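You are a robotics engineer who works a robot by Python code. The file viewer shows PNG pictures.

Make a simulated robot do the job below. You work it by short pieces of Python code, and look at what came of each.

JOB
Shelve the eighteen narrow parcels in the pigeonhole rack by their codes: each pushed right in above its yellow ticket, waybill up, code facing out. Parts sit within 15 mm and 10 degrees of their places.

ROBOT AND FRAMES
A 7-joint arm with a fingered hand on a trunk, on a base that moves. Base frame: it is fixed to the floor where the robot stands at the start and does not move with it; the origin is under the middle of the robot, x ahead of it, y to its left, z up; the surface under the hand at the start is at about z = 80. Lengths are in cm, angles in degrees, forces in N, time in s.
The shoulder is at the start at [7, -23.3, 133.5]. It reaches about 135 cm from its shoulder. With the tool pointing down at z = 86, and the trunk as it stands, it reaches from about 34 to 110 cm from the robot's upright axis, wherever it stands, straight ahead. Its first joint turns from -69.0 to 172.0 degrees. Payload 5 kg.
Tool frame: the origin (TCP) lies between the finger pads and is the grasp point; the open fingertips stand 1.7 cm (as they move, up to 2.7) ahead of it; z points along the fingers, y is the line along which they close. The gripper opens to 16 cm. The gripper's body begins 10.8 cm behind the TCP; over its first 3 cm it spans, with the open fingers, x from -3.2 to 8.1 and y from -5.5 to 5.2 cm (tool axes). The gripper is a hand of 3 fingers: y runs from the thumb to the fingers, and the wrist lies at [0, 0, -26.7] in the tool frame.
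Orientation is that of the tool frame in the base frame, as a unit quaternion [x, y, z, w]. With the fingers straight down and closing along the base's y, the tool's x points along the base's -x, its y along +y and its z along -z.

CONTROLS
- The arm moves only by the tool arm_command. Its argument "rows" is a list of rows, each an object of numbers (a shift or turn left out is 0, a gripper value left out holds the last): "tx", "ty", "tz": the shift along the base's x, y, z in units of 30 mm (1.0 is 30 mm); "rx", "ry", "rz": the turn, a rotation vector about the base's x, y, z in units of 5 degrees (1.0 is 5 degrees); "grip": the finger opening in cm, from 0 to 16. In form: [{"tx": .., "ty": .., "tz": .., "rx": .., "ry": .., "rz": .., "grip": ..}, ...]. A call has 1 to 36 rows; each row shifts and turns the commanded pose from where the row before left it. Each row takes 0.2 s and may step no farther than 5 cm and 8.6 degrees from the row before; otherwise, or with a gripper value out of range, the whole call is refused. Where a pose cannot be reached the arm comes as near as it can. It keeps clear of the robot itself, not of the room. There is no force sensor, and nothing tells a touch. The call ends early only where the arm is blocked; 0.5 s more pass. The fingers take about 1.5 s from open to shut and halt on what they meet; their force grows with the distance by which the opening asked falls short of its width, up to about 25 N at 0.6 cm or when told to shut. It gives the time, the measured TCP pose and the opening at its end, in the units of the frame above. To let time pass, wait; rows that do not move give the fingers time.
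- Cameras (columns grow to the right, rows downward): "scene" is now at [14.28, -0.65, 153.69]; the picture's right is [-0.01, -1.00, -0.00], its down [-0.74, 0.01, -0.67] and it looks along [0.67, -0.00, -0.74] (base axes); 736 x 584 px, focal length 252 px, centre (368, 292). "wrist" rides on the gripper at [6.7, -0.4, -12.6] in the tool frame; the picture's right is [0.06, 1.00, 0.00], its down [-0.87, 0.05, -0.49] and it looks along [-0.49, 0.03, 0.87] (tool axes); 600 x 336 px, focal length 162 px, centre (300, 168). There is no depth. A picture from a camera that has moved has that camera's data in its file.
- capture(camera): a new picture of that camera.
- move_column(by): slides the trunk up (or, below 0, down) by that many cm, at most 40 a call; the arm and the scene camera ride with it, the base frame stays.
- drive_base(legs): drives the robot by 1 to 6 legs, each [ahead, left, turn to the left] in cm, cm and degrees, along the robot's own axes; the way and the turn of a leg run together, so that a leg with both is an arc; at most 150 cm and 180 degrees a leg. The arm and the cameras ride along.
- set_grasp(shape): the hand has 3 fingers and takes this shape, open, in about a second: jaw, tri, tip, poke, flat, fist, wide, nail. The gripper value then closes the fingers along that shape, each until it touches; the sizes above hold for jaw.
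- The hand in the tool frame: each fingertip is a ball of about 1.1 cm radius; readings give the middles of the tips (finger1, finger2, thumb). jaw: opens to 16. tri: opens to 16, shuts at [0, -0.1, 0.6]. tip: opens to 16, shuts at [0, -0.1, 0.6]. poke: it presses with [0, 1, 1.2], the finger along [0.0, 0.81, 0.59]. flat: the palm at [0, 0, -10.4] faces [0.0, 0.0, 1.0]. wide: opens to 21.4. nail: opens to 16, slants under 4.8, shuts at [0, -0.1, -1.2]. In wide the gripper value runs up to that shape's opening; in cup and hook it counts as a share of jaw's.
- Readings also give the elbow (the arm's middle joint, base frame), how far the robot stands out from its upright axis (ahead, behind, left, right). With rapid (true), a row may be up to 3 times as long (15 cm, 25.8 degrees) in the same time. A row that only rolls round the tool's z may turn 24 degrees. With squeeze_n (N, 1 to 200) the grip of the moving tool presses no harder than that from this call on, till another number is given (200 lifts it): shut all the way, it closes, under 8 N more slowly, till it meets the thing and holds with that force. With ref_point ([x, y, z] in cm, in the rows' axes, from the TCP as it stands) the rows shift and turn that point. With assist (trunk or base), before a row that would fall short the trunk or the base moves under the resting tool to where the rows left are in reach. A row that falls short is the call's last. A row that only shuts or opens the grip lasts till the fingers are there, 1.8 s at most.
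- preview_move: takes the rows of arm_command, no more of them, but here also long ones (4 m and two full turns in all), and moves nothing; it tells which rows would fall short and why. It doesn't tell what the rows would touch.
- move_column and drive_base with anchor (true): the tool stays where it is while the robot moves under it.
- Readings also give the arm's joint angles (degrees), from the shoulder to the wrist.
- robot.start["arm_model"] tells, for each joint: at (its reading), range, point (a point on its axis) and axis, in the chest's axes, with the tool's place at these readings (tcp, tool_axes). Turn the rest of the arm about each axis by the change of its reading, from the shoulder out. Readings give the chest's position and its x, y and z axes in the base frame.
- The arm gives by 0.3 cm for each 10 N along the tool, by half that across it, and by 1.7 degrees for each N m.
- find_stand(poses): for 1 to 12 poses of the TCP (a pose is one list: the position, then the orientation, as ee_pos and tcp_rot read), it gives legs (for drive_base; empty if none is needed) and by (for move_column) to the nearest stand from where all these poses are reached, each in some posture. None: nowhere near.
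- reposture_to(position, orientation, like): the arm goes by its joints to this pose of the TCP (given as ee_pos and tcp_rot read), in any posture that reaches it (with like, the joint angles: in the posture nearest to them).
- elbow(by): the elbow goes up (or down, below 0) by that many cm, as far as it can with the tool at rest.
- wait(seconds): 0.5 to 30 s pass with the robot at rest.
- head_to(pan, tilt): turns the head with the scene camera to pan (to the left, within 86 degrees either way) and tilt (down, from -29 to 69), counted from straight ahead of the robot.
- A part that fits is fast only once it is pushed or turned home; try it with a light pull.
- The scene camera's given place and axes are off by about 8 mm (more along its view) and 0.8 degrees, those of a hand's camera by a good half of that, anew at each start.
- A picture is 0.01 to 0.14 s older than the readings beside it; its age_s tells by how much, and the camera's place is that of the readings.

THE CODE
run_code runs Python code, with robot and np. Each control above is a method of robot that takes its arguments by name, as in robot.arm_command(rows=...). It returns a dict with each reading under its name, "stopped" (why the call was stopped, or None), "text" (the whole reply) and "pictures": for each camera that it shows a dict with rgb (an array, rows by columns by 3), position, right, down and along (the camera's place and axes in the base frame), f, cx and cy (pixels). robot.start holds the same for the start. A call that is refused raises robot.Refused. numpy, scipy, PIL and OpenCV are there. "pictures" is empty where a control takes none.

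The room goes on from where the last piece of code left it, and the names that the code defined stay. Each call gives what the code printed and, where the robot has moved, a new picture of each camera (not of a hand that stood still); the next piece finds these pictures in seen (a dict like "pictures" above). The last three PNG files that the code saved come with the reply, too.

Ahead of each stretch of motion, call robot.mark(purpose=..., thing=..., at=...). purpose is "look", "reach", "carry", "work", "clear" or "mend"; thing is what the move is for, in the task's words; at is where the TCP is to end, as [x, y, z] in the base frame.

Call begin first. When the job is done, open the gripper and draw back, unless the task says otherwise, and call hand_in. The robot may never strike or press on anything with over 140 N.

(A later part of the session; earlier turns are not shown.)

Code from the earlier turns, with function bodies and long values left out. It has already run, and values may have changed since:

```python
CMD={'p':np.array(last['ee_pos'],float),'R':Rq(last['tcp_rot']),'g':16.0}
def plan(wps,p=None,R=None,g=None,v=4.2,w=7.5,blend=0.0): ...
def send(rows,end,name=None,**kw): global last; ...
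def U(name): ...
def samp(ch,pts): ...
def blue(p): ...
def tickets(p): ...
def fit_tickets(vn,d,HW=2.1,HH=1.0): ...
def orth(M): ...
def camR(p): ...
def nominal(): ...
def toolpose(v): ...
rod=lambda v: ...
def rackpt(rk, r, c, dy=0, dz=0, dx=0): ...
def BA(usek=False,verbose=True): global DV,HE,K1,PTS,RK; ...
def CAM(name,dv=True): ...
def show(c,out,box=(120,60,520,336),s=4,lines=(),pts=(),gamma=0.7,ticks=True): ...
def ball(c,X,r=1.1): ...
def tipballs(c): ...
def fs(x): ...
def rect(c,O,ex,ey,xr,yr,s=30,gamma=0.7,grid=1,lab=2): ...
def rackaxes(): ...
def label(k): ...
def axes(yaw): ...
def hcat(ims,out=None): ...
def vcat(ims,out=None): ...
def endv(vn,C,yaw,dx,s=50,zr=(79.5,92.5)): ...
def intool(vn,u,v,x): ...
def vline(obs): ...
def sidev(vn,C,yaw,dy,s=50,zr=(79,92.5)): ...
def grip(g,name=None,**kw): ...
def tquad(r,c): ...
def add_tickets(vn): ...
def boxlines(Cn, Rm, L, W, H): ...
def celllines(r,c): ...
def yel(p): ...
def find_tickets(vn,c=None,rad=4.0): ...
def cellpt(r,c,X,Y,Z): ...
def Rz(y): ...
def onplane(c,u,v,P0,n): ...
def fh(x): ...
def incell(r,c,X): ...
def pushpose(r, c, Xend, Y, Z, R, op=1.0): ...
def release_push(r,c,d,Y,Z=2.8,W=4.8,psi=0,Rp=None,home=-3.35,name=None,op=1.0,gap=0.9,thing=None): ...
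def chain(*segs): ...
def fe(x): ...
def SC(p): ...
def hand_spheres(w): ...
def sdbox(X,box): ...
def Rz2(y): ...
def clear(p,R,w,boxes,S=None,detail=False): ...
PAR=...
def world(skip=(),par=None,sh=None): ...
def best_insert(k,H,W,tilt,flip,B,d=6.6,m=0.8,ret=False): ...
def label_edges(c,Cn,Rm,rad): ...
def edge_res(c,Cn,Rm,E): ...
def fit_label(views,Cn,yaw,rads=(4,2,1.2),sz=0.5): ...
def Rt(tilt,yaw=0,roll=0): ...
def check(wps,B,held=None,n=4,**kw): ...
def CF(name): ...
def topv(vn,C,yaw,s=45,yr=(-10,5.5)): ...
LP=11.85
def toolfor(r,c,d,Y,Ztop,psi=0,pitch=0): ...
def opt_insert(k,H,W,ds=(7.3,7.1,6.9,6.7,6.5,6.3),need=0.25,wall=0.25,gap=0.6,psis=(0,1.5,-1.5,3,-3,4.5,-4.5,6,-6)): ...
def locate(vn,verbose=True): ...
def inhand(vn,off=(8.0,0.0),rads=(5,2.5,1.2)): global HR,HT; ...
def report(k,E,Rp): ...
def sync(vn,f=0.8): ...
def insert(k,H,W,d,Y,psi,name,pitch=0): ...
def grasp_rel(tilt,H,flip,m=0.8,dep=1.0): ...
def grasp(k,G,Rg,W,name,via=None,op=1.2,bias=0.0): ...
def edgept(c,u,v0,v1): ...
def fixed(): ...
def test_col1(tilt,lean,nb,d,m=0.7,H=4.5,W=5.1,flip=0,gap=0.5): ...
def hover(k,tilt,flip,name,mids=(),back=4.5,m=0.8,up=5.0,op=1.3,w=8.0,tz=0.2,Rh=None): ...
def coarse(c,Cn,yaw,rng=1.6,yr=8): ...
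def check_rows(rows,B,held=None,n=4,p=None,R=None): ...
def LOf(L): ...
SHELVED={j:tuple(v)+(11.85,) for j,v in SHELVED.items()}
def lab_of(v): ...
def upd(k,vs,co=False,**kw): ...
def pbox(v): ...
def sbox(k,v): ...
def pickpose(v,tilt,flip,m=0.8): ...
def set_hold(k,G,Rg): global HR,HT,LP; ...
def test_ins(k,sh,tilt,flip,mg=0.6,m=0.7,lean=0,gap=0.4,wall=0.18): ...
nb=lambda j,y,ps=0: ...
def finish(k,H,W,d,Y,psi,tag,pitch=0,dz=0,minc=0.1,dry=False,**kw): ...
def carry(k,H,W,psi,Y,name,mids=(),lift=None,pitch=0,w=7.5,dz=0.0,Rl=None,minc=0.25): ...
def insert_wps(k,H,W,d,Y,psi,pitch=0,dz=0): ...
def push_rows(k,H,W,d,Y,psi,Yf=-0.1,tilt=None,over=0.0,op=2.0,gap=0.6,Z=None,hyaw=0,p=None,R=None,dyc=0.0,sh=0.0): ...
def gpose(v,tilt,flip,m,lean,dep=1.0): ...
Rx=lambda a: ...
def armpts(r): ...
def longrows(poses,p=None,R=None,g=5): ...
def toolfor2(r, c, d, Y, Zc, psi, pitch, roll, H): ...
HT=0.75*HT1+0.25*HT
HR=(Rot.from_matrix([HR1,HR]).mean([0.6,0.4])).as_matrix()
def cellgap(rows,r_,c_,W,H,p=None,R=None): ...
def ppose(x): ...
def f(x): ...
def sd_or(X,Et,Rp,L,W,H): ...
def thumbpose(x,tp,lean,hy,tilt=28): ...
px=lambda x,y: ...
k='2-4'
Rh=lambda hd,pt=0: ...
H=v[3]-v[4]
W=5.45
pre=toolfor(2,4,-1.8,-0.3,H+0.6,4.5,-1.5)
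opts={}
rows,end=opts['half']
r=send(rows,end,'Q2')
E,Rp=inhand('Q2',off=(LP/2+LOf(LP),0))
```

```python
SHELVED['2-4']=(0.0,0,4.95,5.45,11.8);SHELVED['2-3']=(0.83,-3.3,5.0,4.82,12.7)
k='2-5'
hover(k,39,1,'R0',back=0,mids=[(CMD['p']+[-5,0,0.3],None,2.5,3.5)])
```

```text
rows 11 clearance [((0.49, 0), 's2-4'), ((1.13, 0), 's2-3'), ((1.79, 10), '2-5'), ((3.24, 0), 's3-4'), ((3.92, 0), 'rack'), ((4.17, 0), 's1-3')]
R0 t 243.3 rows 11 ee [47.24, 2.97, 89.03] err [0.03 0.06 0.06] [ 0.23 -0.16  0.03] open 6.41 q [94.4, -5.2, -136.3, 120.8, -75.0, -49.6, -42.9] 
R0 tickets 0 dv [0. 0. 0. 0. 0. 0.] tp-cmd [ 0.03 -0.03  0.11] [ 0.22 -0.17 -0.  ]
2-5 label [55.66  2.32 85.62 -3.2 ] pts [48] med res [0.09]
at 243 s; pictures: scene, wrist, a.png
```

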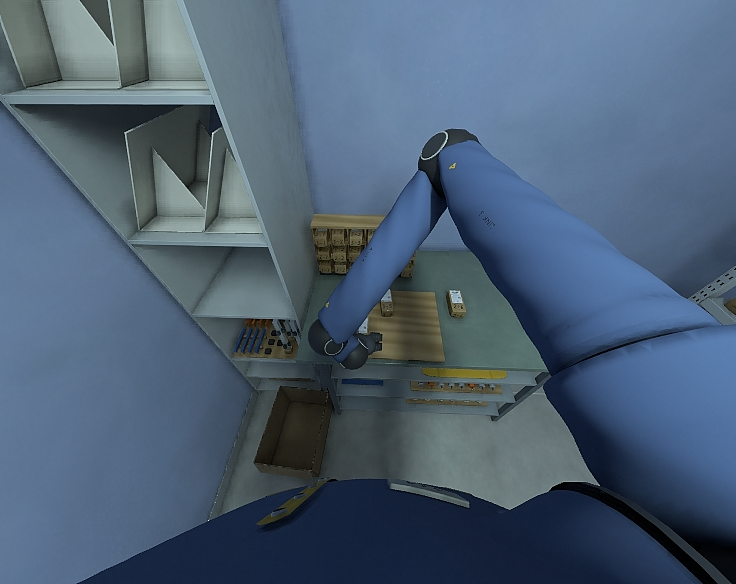

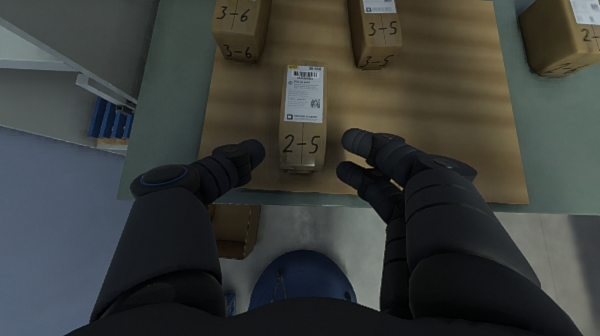

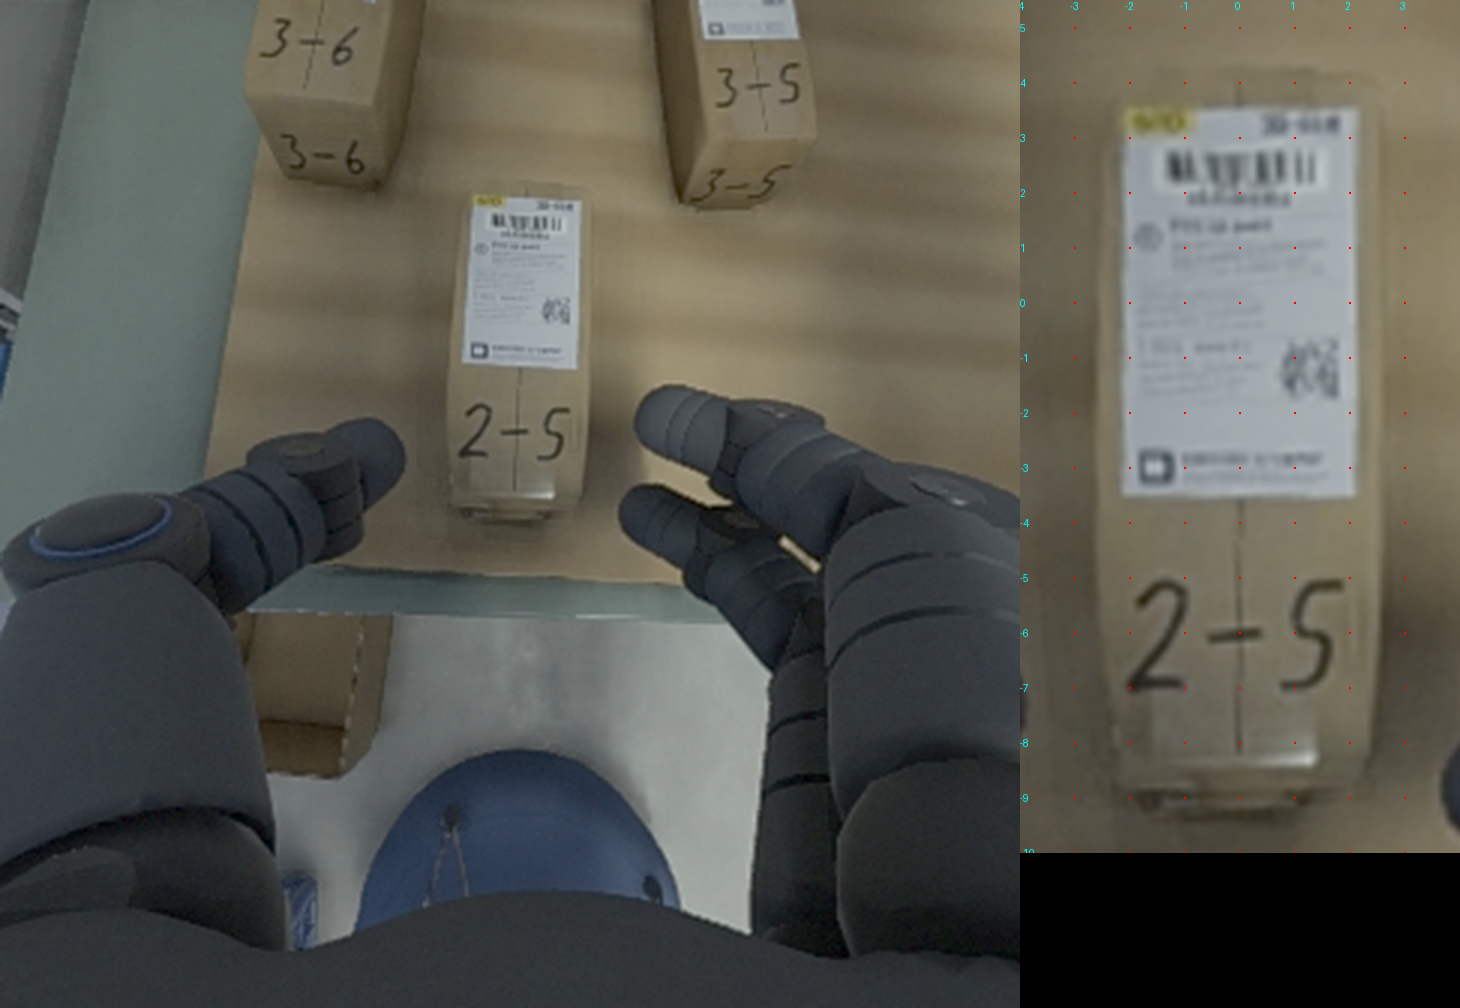

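```python
v=PAR[k];v[3]=85.55;v[5]=5.15;W=v[5];H=v[3]-v[4];G,Rg=pickpose(v,39,1,0.8);set_hold(k,G,Rg)
cl=clear(G,Rg,W+1.2,world(skip=(k,)),detail=True);print(H,cl);assert cl[0][0]>0.3;opt_insert(k,H,W,ds=(7.4,7.2,7.0))
pre=toolfor(2,5,-1.8,-0.3,H+0.8,3,-1.5)
t=robot.preview_move(rows=plan([(G,Rg,W),(G+[0.3,0,6.5],None,None),(np.array([60,-4,95.5]),None,None),(*pre,None)])[0])['text'];assert 'every row' in t,t
r=grasp(k,G,Rg,W,'R1',op=1.2)
carry(k,H,W,3,-0.3,'R2',lift=[0.5,-0.2,6.0],mids=[(np.array([60,-4,95.0]),None,None,4.2)],pitch=-1.5)
PF=0;finish(k,H,W,7.15,-0.3,3,'R',dry=True,Yf=0.7,over=-0.15,gap=0.6)
```

```text
4.5 [(0.61, 'table', 17), (12.15, '3-5', 0), (13.04, '3-6', 34), (21.22, 'panel', 44)]
d,psi,Y,clear [(7.4, 6, -0.37, 0.26), (7.2, 4.5, -0.45, 0.29), (7.0, 3, -0.45, 0.26)]
R1 t 245.4 rows 5 ee [48.86, 2.67, 83.96] err [ 0.01 -0.03 -0.09] [0.03 0.21 0.04] open 5.11 q [90.4, -3.7, -138.3, 115.3, -69.4, -52.2, -50.5] 
[[1.54, 3.55, 0.56], [-1.43, 3.57, 0.54], [0.03, -3.61, 0.42]]
rows 13 clearance [((0.2, 0), 'Ptable'), ((0.81, 0), 'table'), ((2.06, 11), 'Ps2-4'), ((2.47, 12), 'Prack'), ((3.63, 11), 'Ps3-4'), ((4.41, 11), 'Ps1-5')]
R2 t 248.5 rows 13 ee [74.2, -10.36, 96.47] err [-0.05  0.02 -0.05] [0.16 0.15 0.04] open 5.04 q [96.1, 27.7, -123.8, 105.1, -45.4, -41.2, -110.7] 
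[[1.54, 3.55, 0.56], [-1.43, 3.57, 0.54], [0.03, -3.61, 0.42]]
R2 tickets 1 dv [0. 0. 0. 0. 0. 0.] tp-cmd [ 0.04 -0.04 -0.04] [0.13 0.2  0.  ]
in hand: change [-0.05 -0.07  0.05 -0.02  1.14  0.41] pts 48 res 0.07
end top [-14.46  -1.17   4.98] nose top [-1.8  -0.42  5.02] rpy [ 0.1  -0.16  3.41]
rows 6 clearance [((-4.49, 3), 'Prack'), ((0.3, 5), 's2-4'), ((1.27, 5), 'rack'), ((2.04, 5), 'Ps2-4'), ((2.47, 5), 's3-4'), ((3.75, 2), 'Ps3-4')]
rows 11 clearance [((-0.05, 0), 's2-4'), ((1.25, 0), 'rack'), ((2.48, 0), 's3-4'), ((4.64, 0), 's1-6'), ((4.7, 0), 's1-5'), ((5.22, 10), 's1-4')]
at 248 s; pictures: scene, wrist, a.png
```

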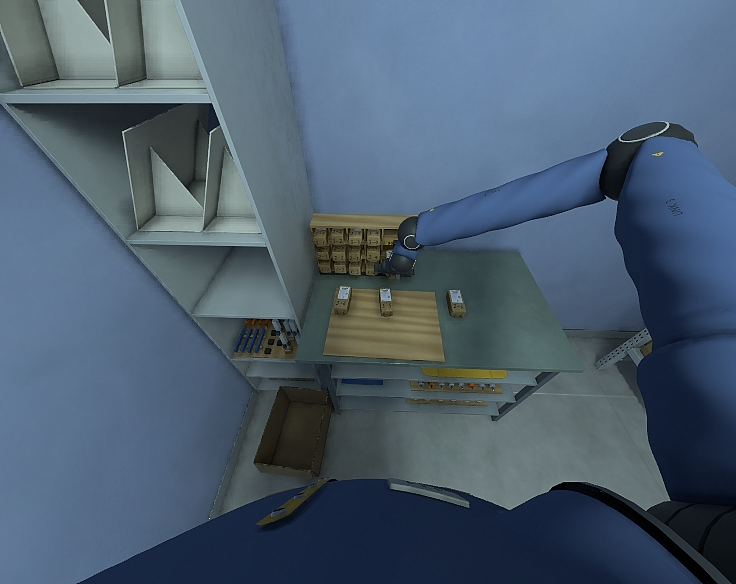

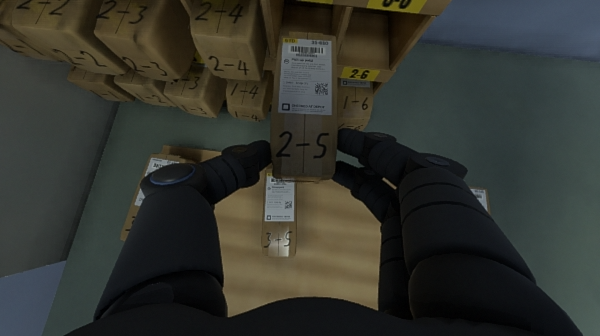

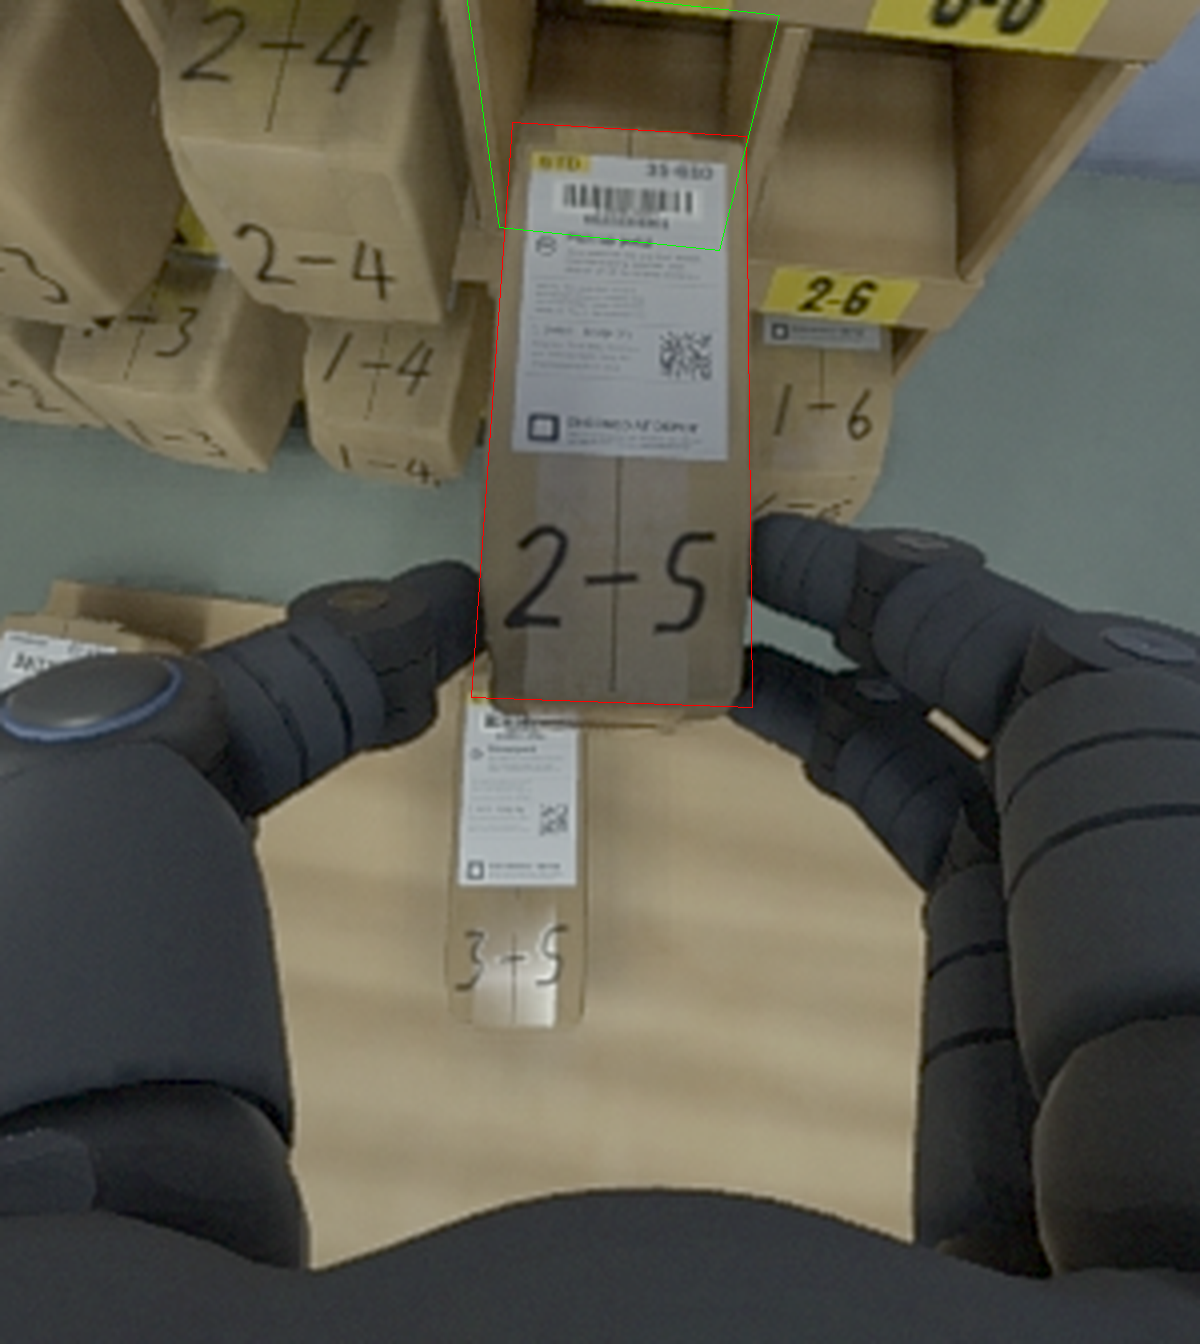

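```python
PF=0;finish(k,H,W,7.1,-0.38,3.7,'R',Yf=0.75,over=-0.15,gap=0.55,minc=0.0)
```

```text
rows 6 clearance [((-4.5, 3), 'Prack'), ((0.45, 5), 's2-4'), ((1.28, 5), 'rack'), ((2.04, 5), 'Ps2-4'), ((2.56, 5), 's3-4'), ((3.79, 3), 'Ps3-4')]
rows 11 clearance [((0.12, 0), 's2-4'), ((1.26, 0), 'rack'), ((2.57, 0), 's3-4'), ((4.63, 0), 's1-6'), ((4.73, 0), 's1-5'), ((5.21, 10), 's1-4')]
R3 t 249.9 rows 6 ee [83.16, -10.34, 95.97] err [-0.02  0.02 -0.07] [-0.27 -0.1   0.21] open 5.04 q [94.6, 24.8, -123.4, 92.5, -40.5, -33.9, -119.0] 
R3 tickets 2 dv [ 0.    0.06 -0.02 -0.01  0.    0.02] tp-cmd [ 0.    0.05 -0.1 ] [-0.34 -0.08  0.21]
end top [-5.57 -0.68  4.44] nose top [7.08 0.18 4.46] rpy [-0.34 -0.07  3.91]
R4 t 253.0 rows 11 ee [80.09, -6.86, 95.33] err [-0.2   0.    0.04] [-0.3  -0.34 -0.06] open 1.92 q [93.5, 21.5, -121.9, 94.4, -47.2, -37.9, -109.5] 
[[1.53, 1.71, 0.52], [-1.46, 2.01, 0.65], [0.05, -2.22, 0.53]]
R4 tickets 3 dv [-0.11  0.05 -0.05  0.03  0.01  0.  ] tp-cmd [-0.3   0.01  0.05] [-0.27 -0.27 -0.05]
at 253 s; pictures: scene, wrist, a.png, b.png
```

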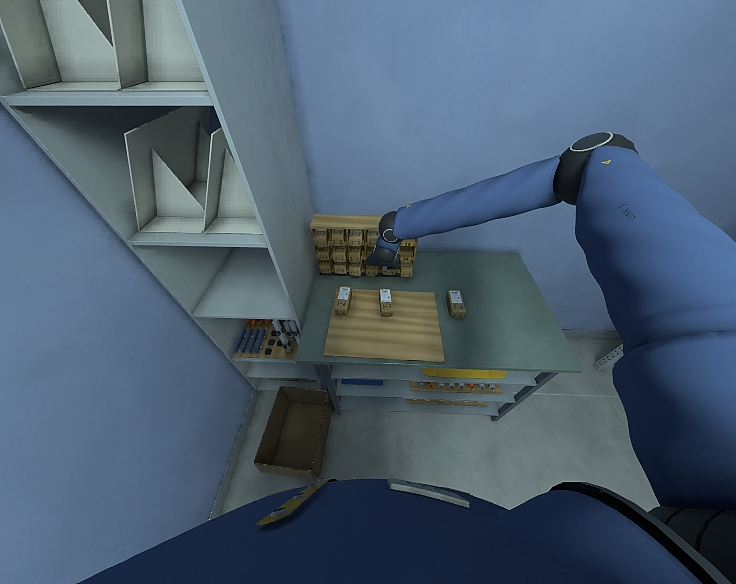

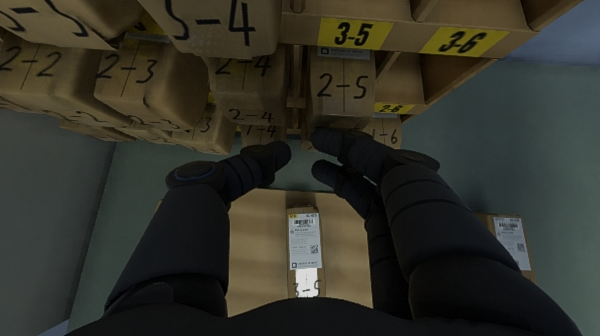

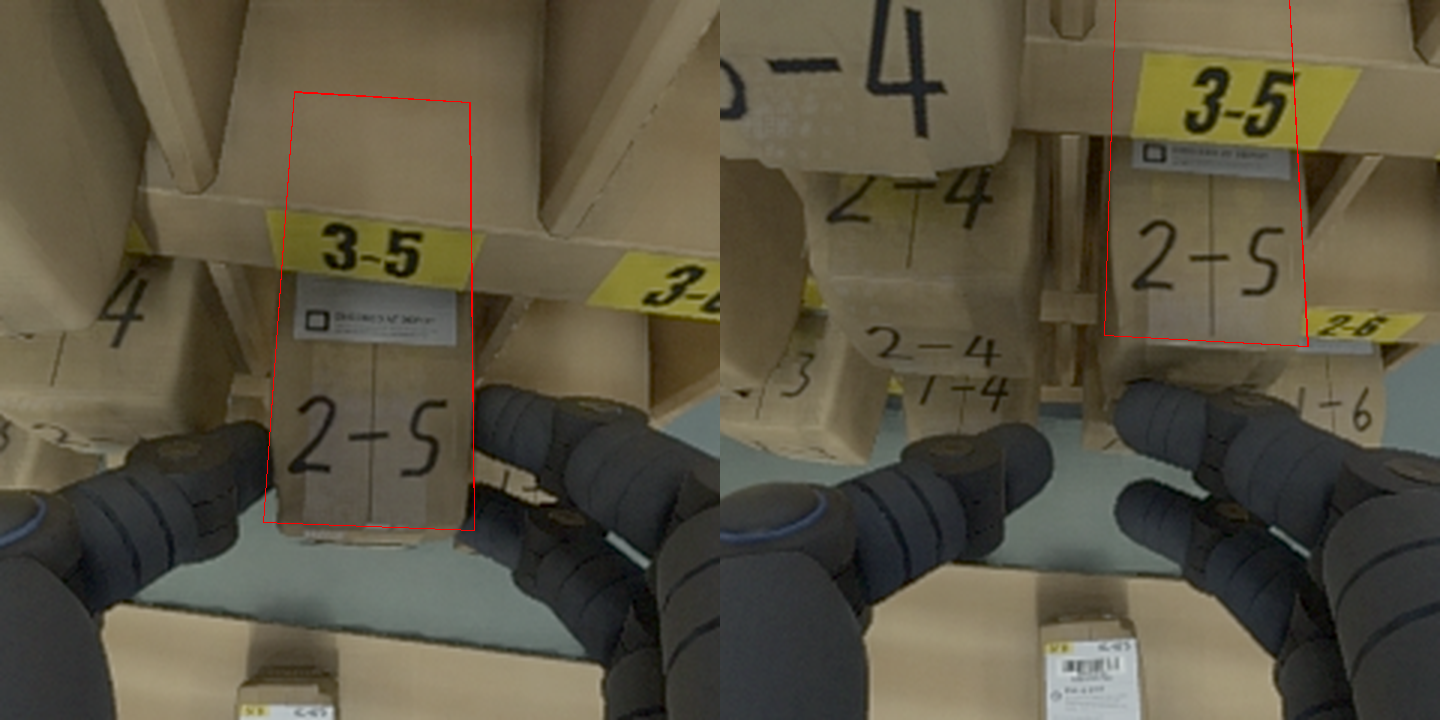

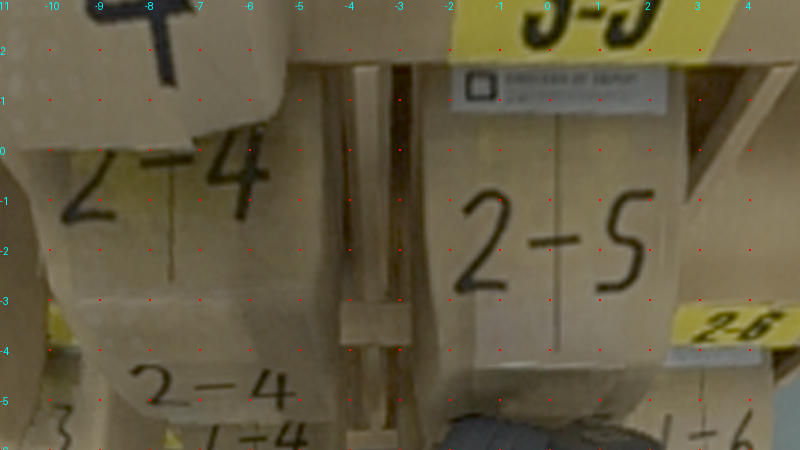

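```python
SHELVED['2-5']=(-0.17,0,4.5,5.15,12.7)
k='2-6';PAR[k][3]=84.85;PAR[k][4]=80.55
hover(k,44,1,'S0',back=0,mids=[(CMD['p']+[-5,-1,0.3],None,2.5,3.5)],tz=0.4)
```

```text
rows 11 clearance [((0.48, 0), 's2-5'), ((1.3, 9), '2-6'), ((2.46, 0), 's2-4'), ((4.75, 10), 'table'), ((4.81, 0), 'rack'), ((5.34, 0), 's1-4')]
S0 t 255.7 rows 11 ee [62.65, -37.23, 88.27] err [0.2  0.04 0.02] [-0.29 -0.19  0.05] open 6.68 q [84.2, 60.1, -126.5, 115.1, -11.7, -49.6, -152.2] 
S0 tickets 0 dv [0. 0. 0. 0. 0. 0.] tp-cmd [ 0.14 -0.03 -0.01] [-0.26 -0.12  0.  ]
2-6 label [ 70.36 -37.69  84.83  -3.2 ] pts [42] med res [0.09]
at 256 s; pictures: scene, wrist, a.png
```

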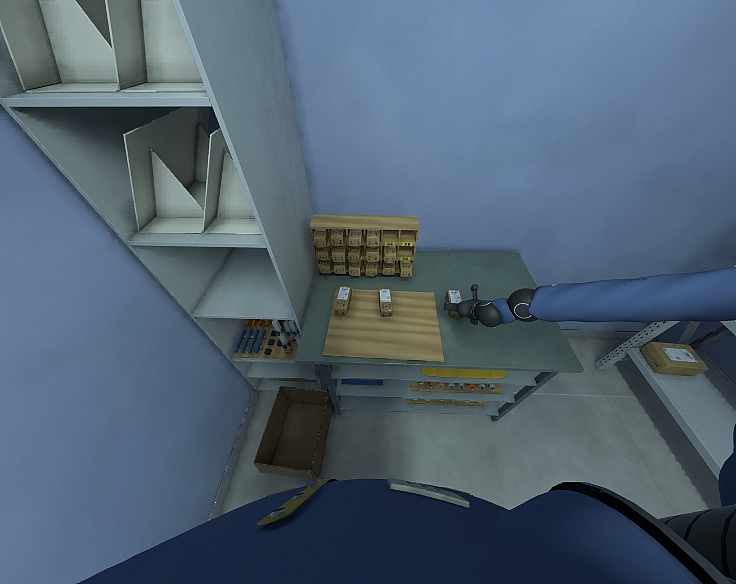

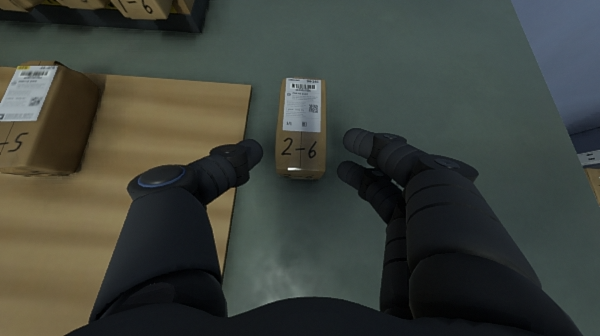

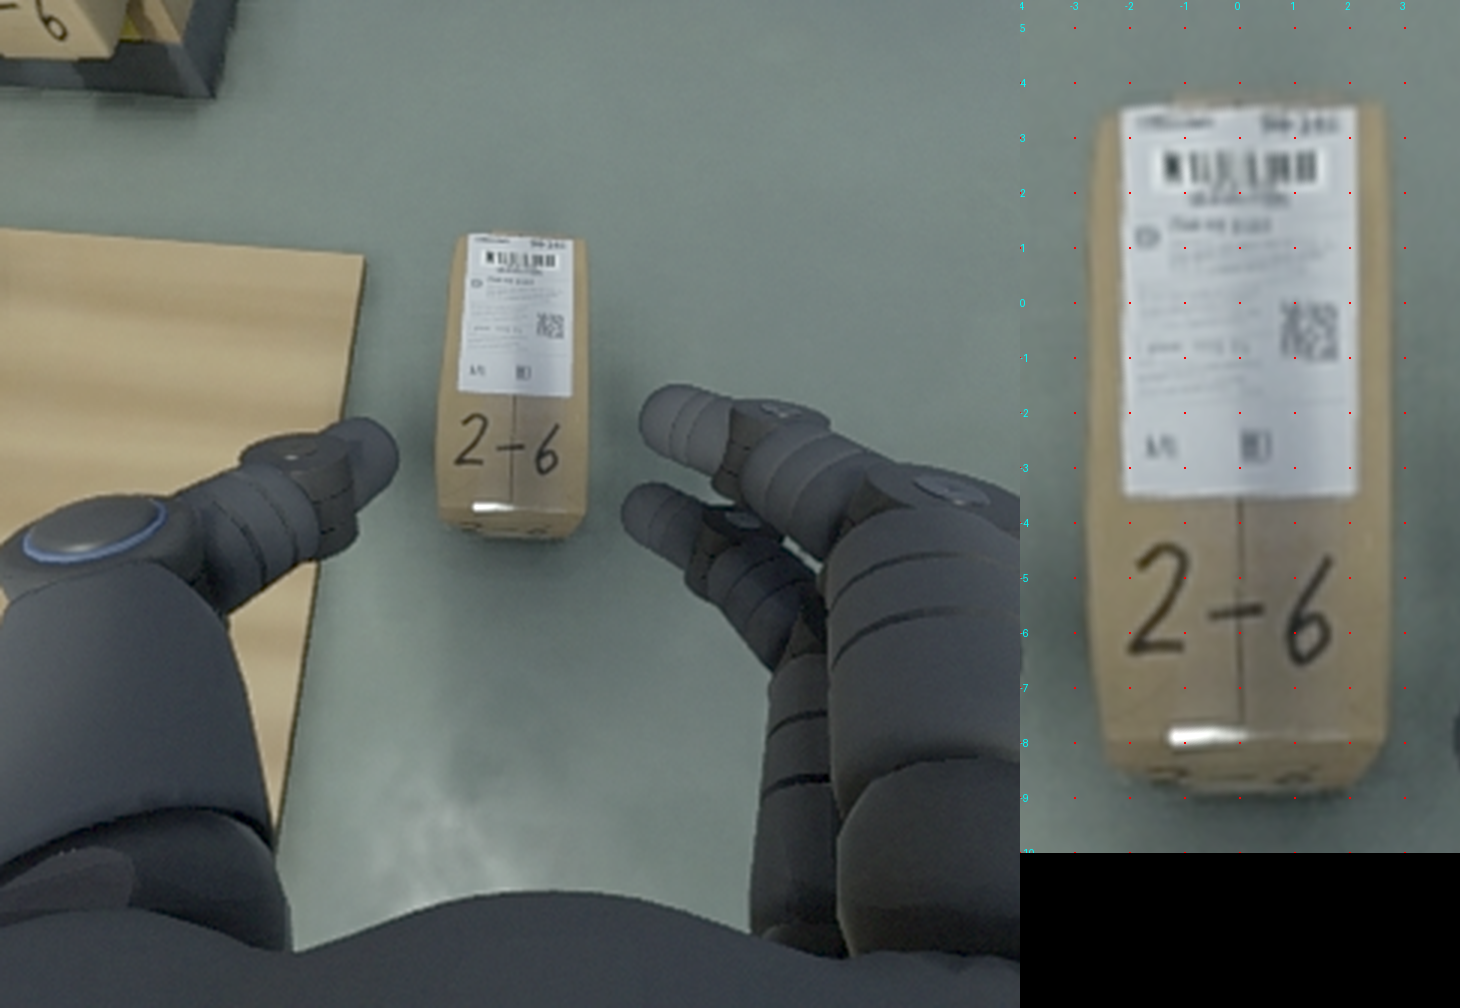

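```python
v=PAR[k];v[4]=80.4;v[5]=5.5;v[6]=11.8;W=v[5];H=v[3]-v[4]
_fixed=fixed
def fixed():
    B=_fixed();B['table']=(np.array([75,-25,75.5]),0,np.array([31,52,5.]));B['sheet']=(np.array([60,-7,80.5]),-2.5,np.array([16.5,21.5,0.55]));return B
G,Rg,tp=gpose(v,44,1,0.75,2,0.9);set_hold(k,G,Rg);print(tp.round(2))
cl=clear(G,Rg,W+1.2,world(skip=(k,)),detail=True);print(H,cl);assert cl[0][0]>0.3;opt_insert(k,4.5,W,ds=(6.7,6.55),wall=0.2,gap=0.0)
pre=toolfor(2,6,-1.8,-0.3,H+0.8,4.5,-1.5)
t=robot.preview_move(rows=plan([(G,Rg,W),(G+[0.3,0,4],None,None),(np.array([67,-26,94]),None,None),(*pre,None)])[0])['text'];assert 'every row' in t,t
r=grasp(k,G,Rg,W,'S1',op=1.2);H=4.5
carry(k,H,W,4.5,-0.3,'S2',lift=[0.3,0.5,4.0],mids=[(np.array([68,-25,94.0]),None,None,4.2)],pitch=-1.5)
PF=0;finish(k,H,W,6.6,-0.32,4.8,'S',dry=True,Yf=0.0,over=-0.15,gap=0.5,sh=-0.08)
```

```text
[[ 2.91 -3.77 -0.9 ]
 [ 0.75 -3.7  -2.98]
 [ 1.75  3.86 -1.59]]
4.429839508548483 [(0.33, 'table', 17), (3.58, 'sheet', 34), (18.85, '3-5', 44), (21.18, 's1-6', 34)]
d,psi,Y,clear [(6.7, 4.5, -0.32, -0.12), (6.55, 4.5, -0.32, -0.06)]
S1 t 257.8 rows 5 ee [63.93, -37.2, 83.41] err [ 0.02  0.13 -0.02] [0.01 0.11 0.06] open 5.18 q [80.0, 57.8, -126.8, 109.6, -5.3, -46.0, -154.1] 
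[[1.53, 3.54, 0.61], [-1.52, 3.67, 0.72], [-0.01, -3.72, 0.55]]
rows 10 clearance [((0.04, 0), 'Ptable'), ((0.55, 0), 'table'), ((1.51, 9), 'Prack'), ((2.23, 9), 'Ps2-5'), ((3.3, 7), 'Ps1-6'), ((4.17, 0), 'sheet')]
S2 t 260.3 rows 10 ee [74.45, -17.95, 96.59] err [-0.19  0.02 -0.05] [-0.07 -0.07 -0.14] open 5.16 q [87.6, 41.6, -115.3, 108.1, -33.9, -47.5, -132.5] 
[[1.53, 3.54, 0.61], [-1.52, 3.67, 0.72], [0.03, -3.73, 0.49]]
S2 tickets 0 dv [0. 0. 0. 0. 0. 0.] tp-cmd [-0.17 -0.03 -0.03] [-0.11 -0.02 -0.12]
in hand: change [ 0.03 -0.03  0.02  0.16  0.59  0.04] pts 48 res 0.1
end top [-13.69  -1.42   4.98] nose top [-1.92 -0.51  5.17] rpy [ 0.05 -0.93  4.42]
rows 6 clearance [((-4.41, 3), 'Prack'), ((0.0, 5), 's2-5'), ((1.1, 5), 'rack'), ((1.64, 5), 'Ps2-5'), ((4.03, 5), 'Ps1-6'), ((4.1, 5), 'Ps1-5')]
rows 12 clearance [((-0.25, 0), 's2-5'), ((1.12, 0), 'rack'), ((4.52, 11), 's1-6'), ((5.05, 11), 's1-5'), ((6.16, 11), 's2-4'), ((6.34, 11), 's3-4')]
at 260 s; pictures: scene, wrist, a.png
```

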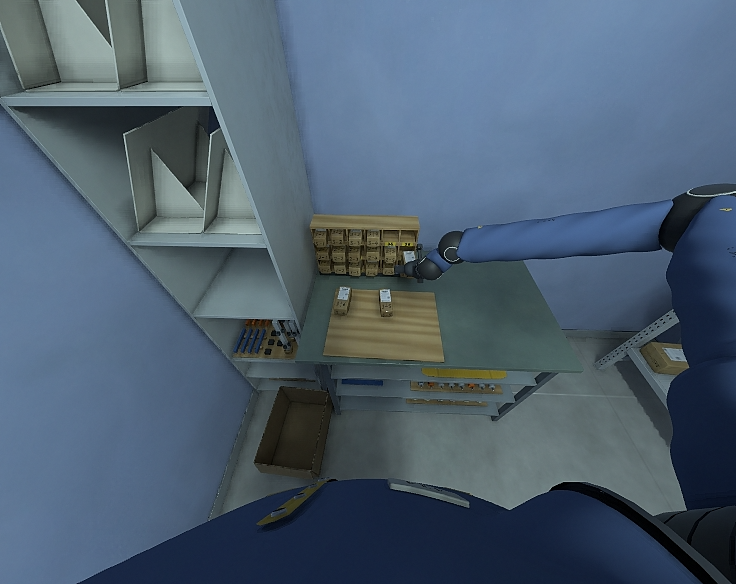

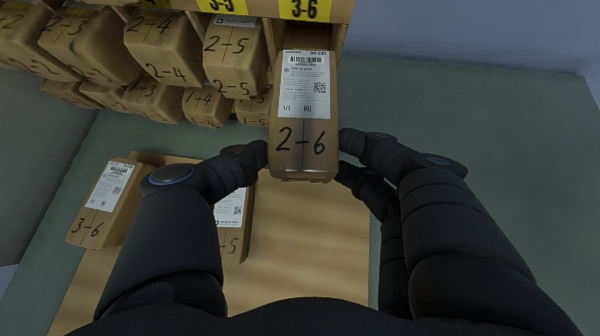

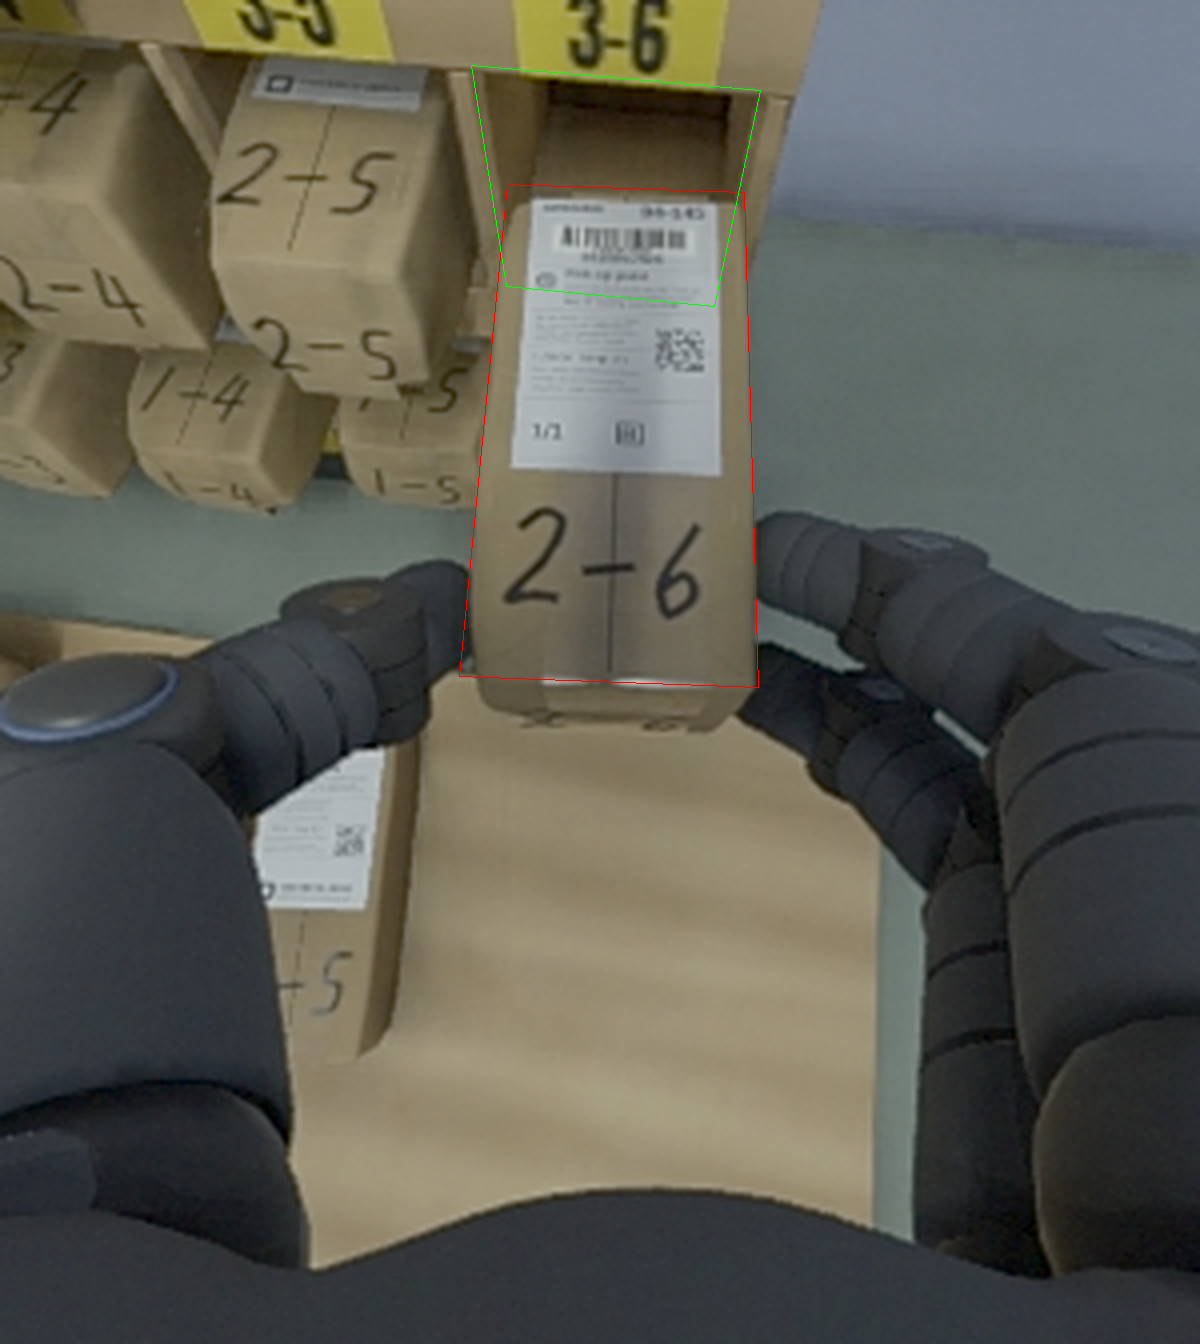

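```python
W=5.42;PF=0;finish(k,H,W,6.65,-0.32,4.8,'S',Yf=0.15,over=-0.12,gap=0.5,sh=-0.06,hyaw=9,minc=-0.3)
```

```text
rows 6 clearance [((-4.37, 3), 'Prack'), ((0.01, 5), 's2-5'), ((1.05, 5), 'rack'), ((1.68, 5), 'Ps2-5'), ((4.03, 5), 'Ps1-6'), ((4.12, 5), 'Ps1-5')]
rows 12 clearance [((-0.25, 0), 's2-5'), ((1.07, 0), 'rack'), ((4.49, 11), 's1-6'), ((5.31, 11), 's1-5'), ((6.74, 0), 's2-4'), ((6.76, 0), 's3-4')]
S3 t 261.8 rows 6 ee [82.93, -17.57, 96.23] err [-0.1   0.12  0.08] [ 0.14 -0.27  0.12] open 5.16 q [87.6, 37.2, -114.6, 96.4, -32.1, -39.2, -136.0] 
S3 tickets 2 dv [-0.03  0.06 -0.09 -0.01  0.   -0.  ] tp-cmd [-0.1   0.13 -0.01] [ 0.13 -0.23  0.06]
end top [-5.25 -0.63  4.54] nose top [6.51 0.37 4.59] rpy [ 0.12 -0.24  4.86]
S4 t 265.1 rows 12 ee [80.52, -14.82, 95.28] err [-0.02  0.21 -0.01] [0.1  0.16 0.24] open 1.77 q [88.0, 35.4, -113.9, 97.1, -38.0, -36.0, -135.6] 
[[1.49, 1.52, 0.37], [-1.49, 1.7, 0.46], [-0.02, -1.77, 0.49]]
S4 tickets 1 dv [0. 0. 0. 0. 0. 0.] tp-cmd [-0.04  0.15  0.  ] [0.   0.13 0.11]
at 265 s; pictures: scene, wrist, a.png, b.png
```

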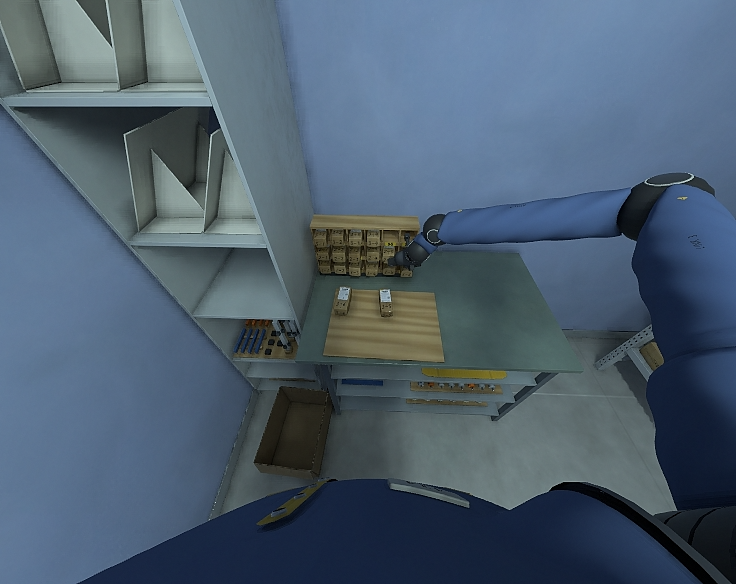

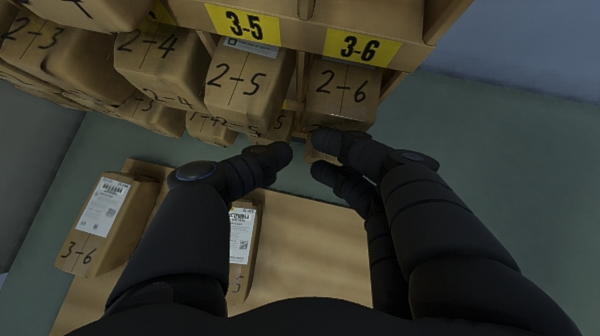

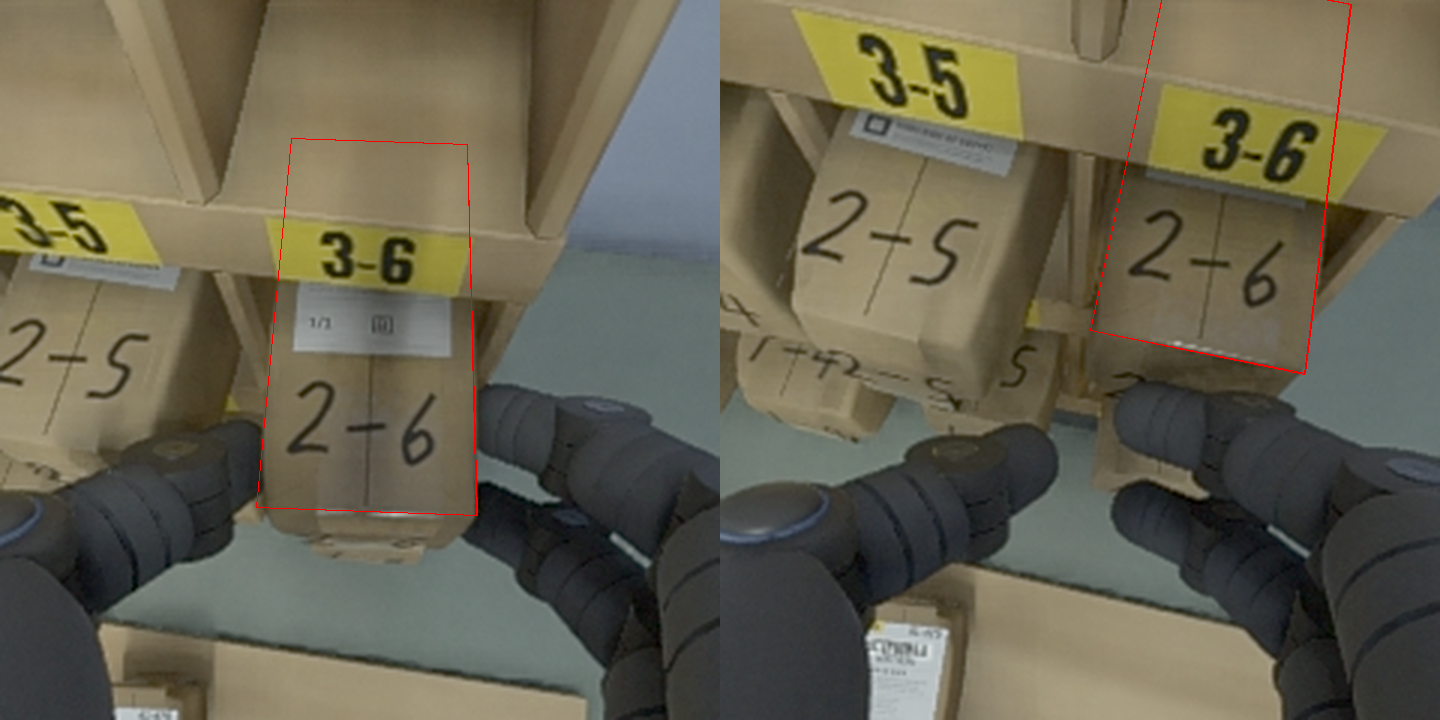

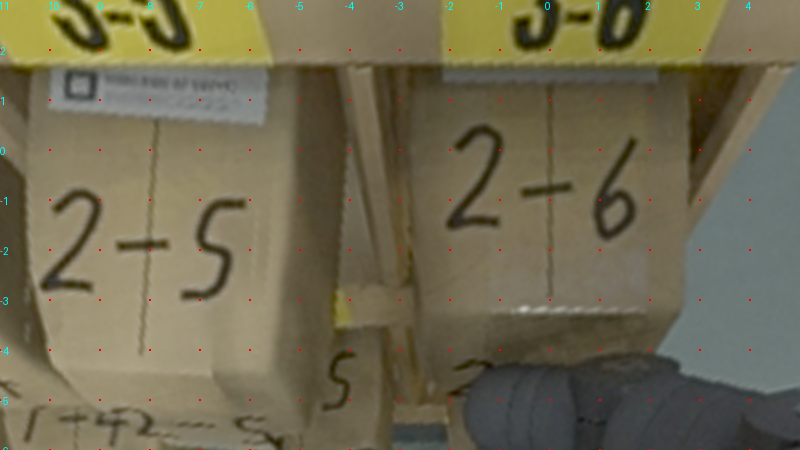

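```python
SHELVED['2-6']=(0,0,4.5,5.42,11.8);SHELVED['2-5']=(0.6,-3.8,4.5,5.15,12.7)
k='3-5'
hover(k,38,1,'T0',back=0,mids=[(CMD['p']+[-5,0,0.3],None,2.5,3.5)])
```

```text
rows 7 clearance [((0.47, 0), 's2-6'), ((1.66, 0), 's2-5'), ((1.91, 6), '3-5'), ((3.9, 0), 'rack'), ((4.64, 0), 's1-6'), ((5.25, 6), 'sheet')]
T0 t 267.1 rows 7 ee [62.87, -8.06, 88.49] err [ 0.06  0.07 -0.18] [ 0.06 -0.07  0.26] open 6.03 q [82.0, 30.5, -114.9, 112.0, -52.5, -53.9, -110.2] 
T0 tickets 0 dv [0. 0. 0. 0. 0. 0.] tp-cmd [ 0.08 -0.03 -0.07] [ 0.02 -0.07  0.21]
3-5 label [71.23 -7.77 85.02  2.09] pts [46] med res [0.09]
at 267 s; pictures: scene, wrist, a.png
```

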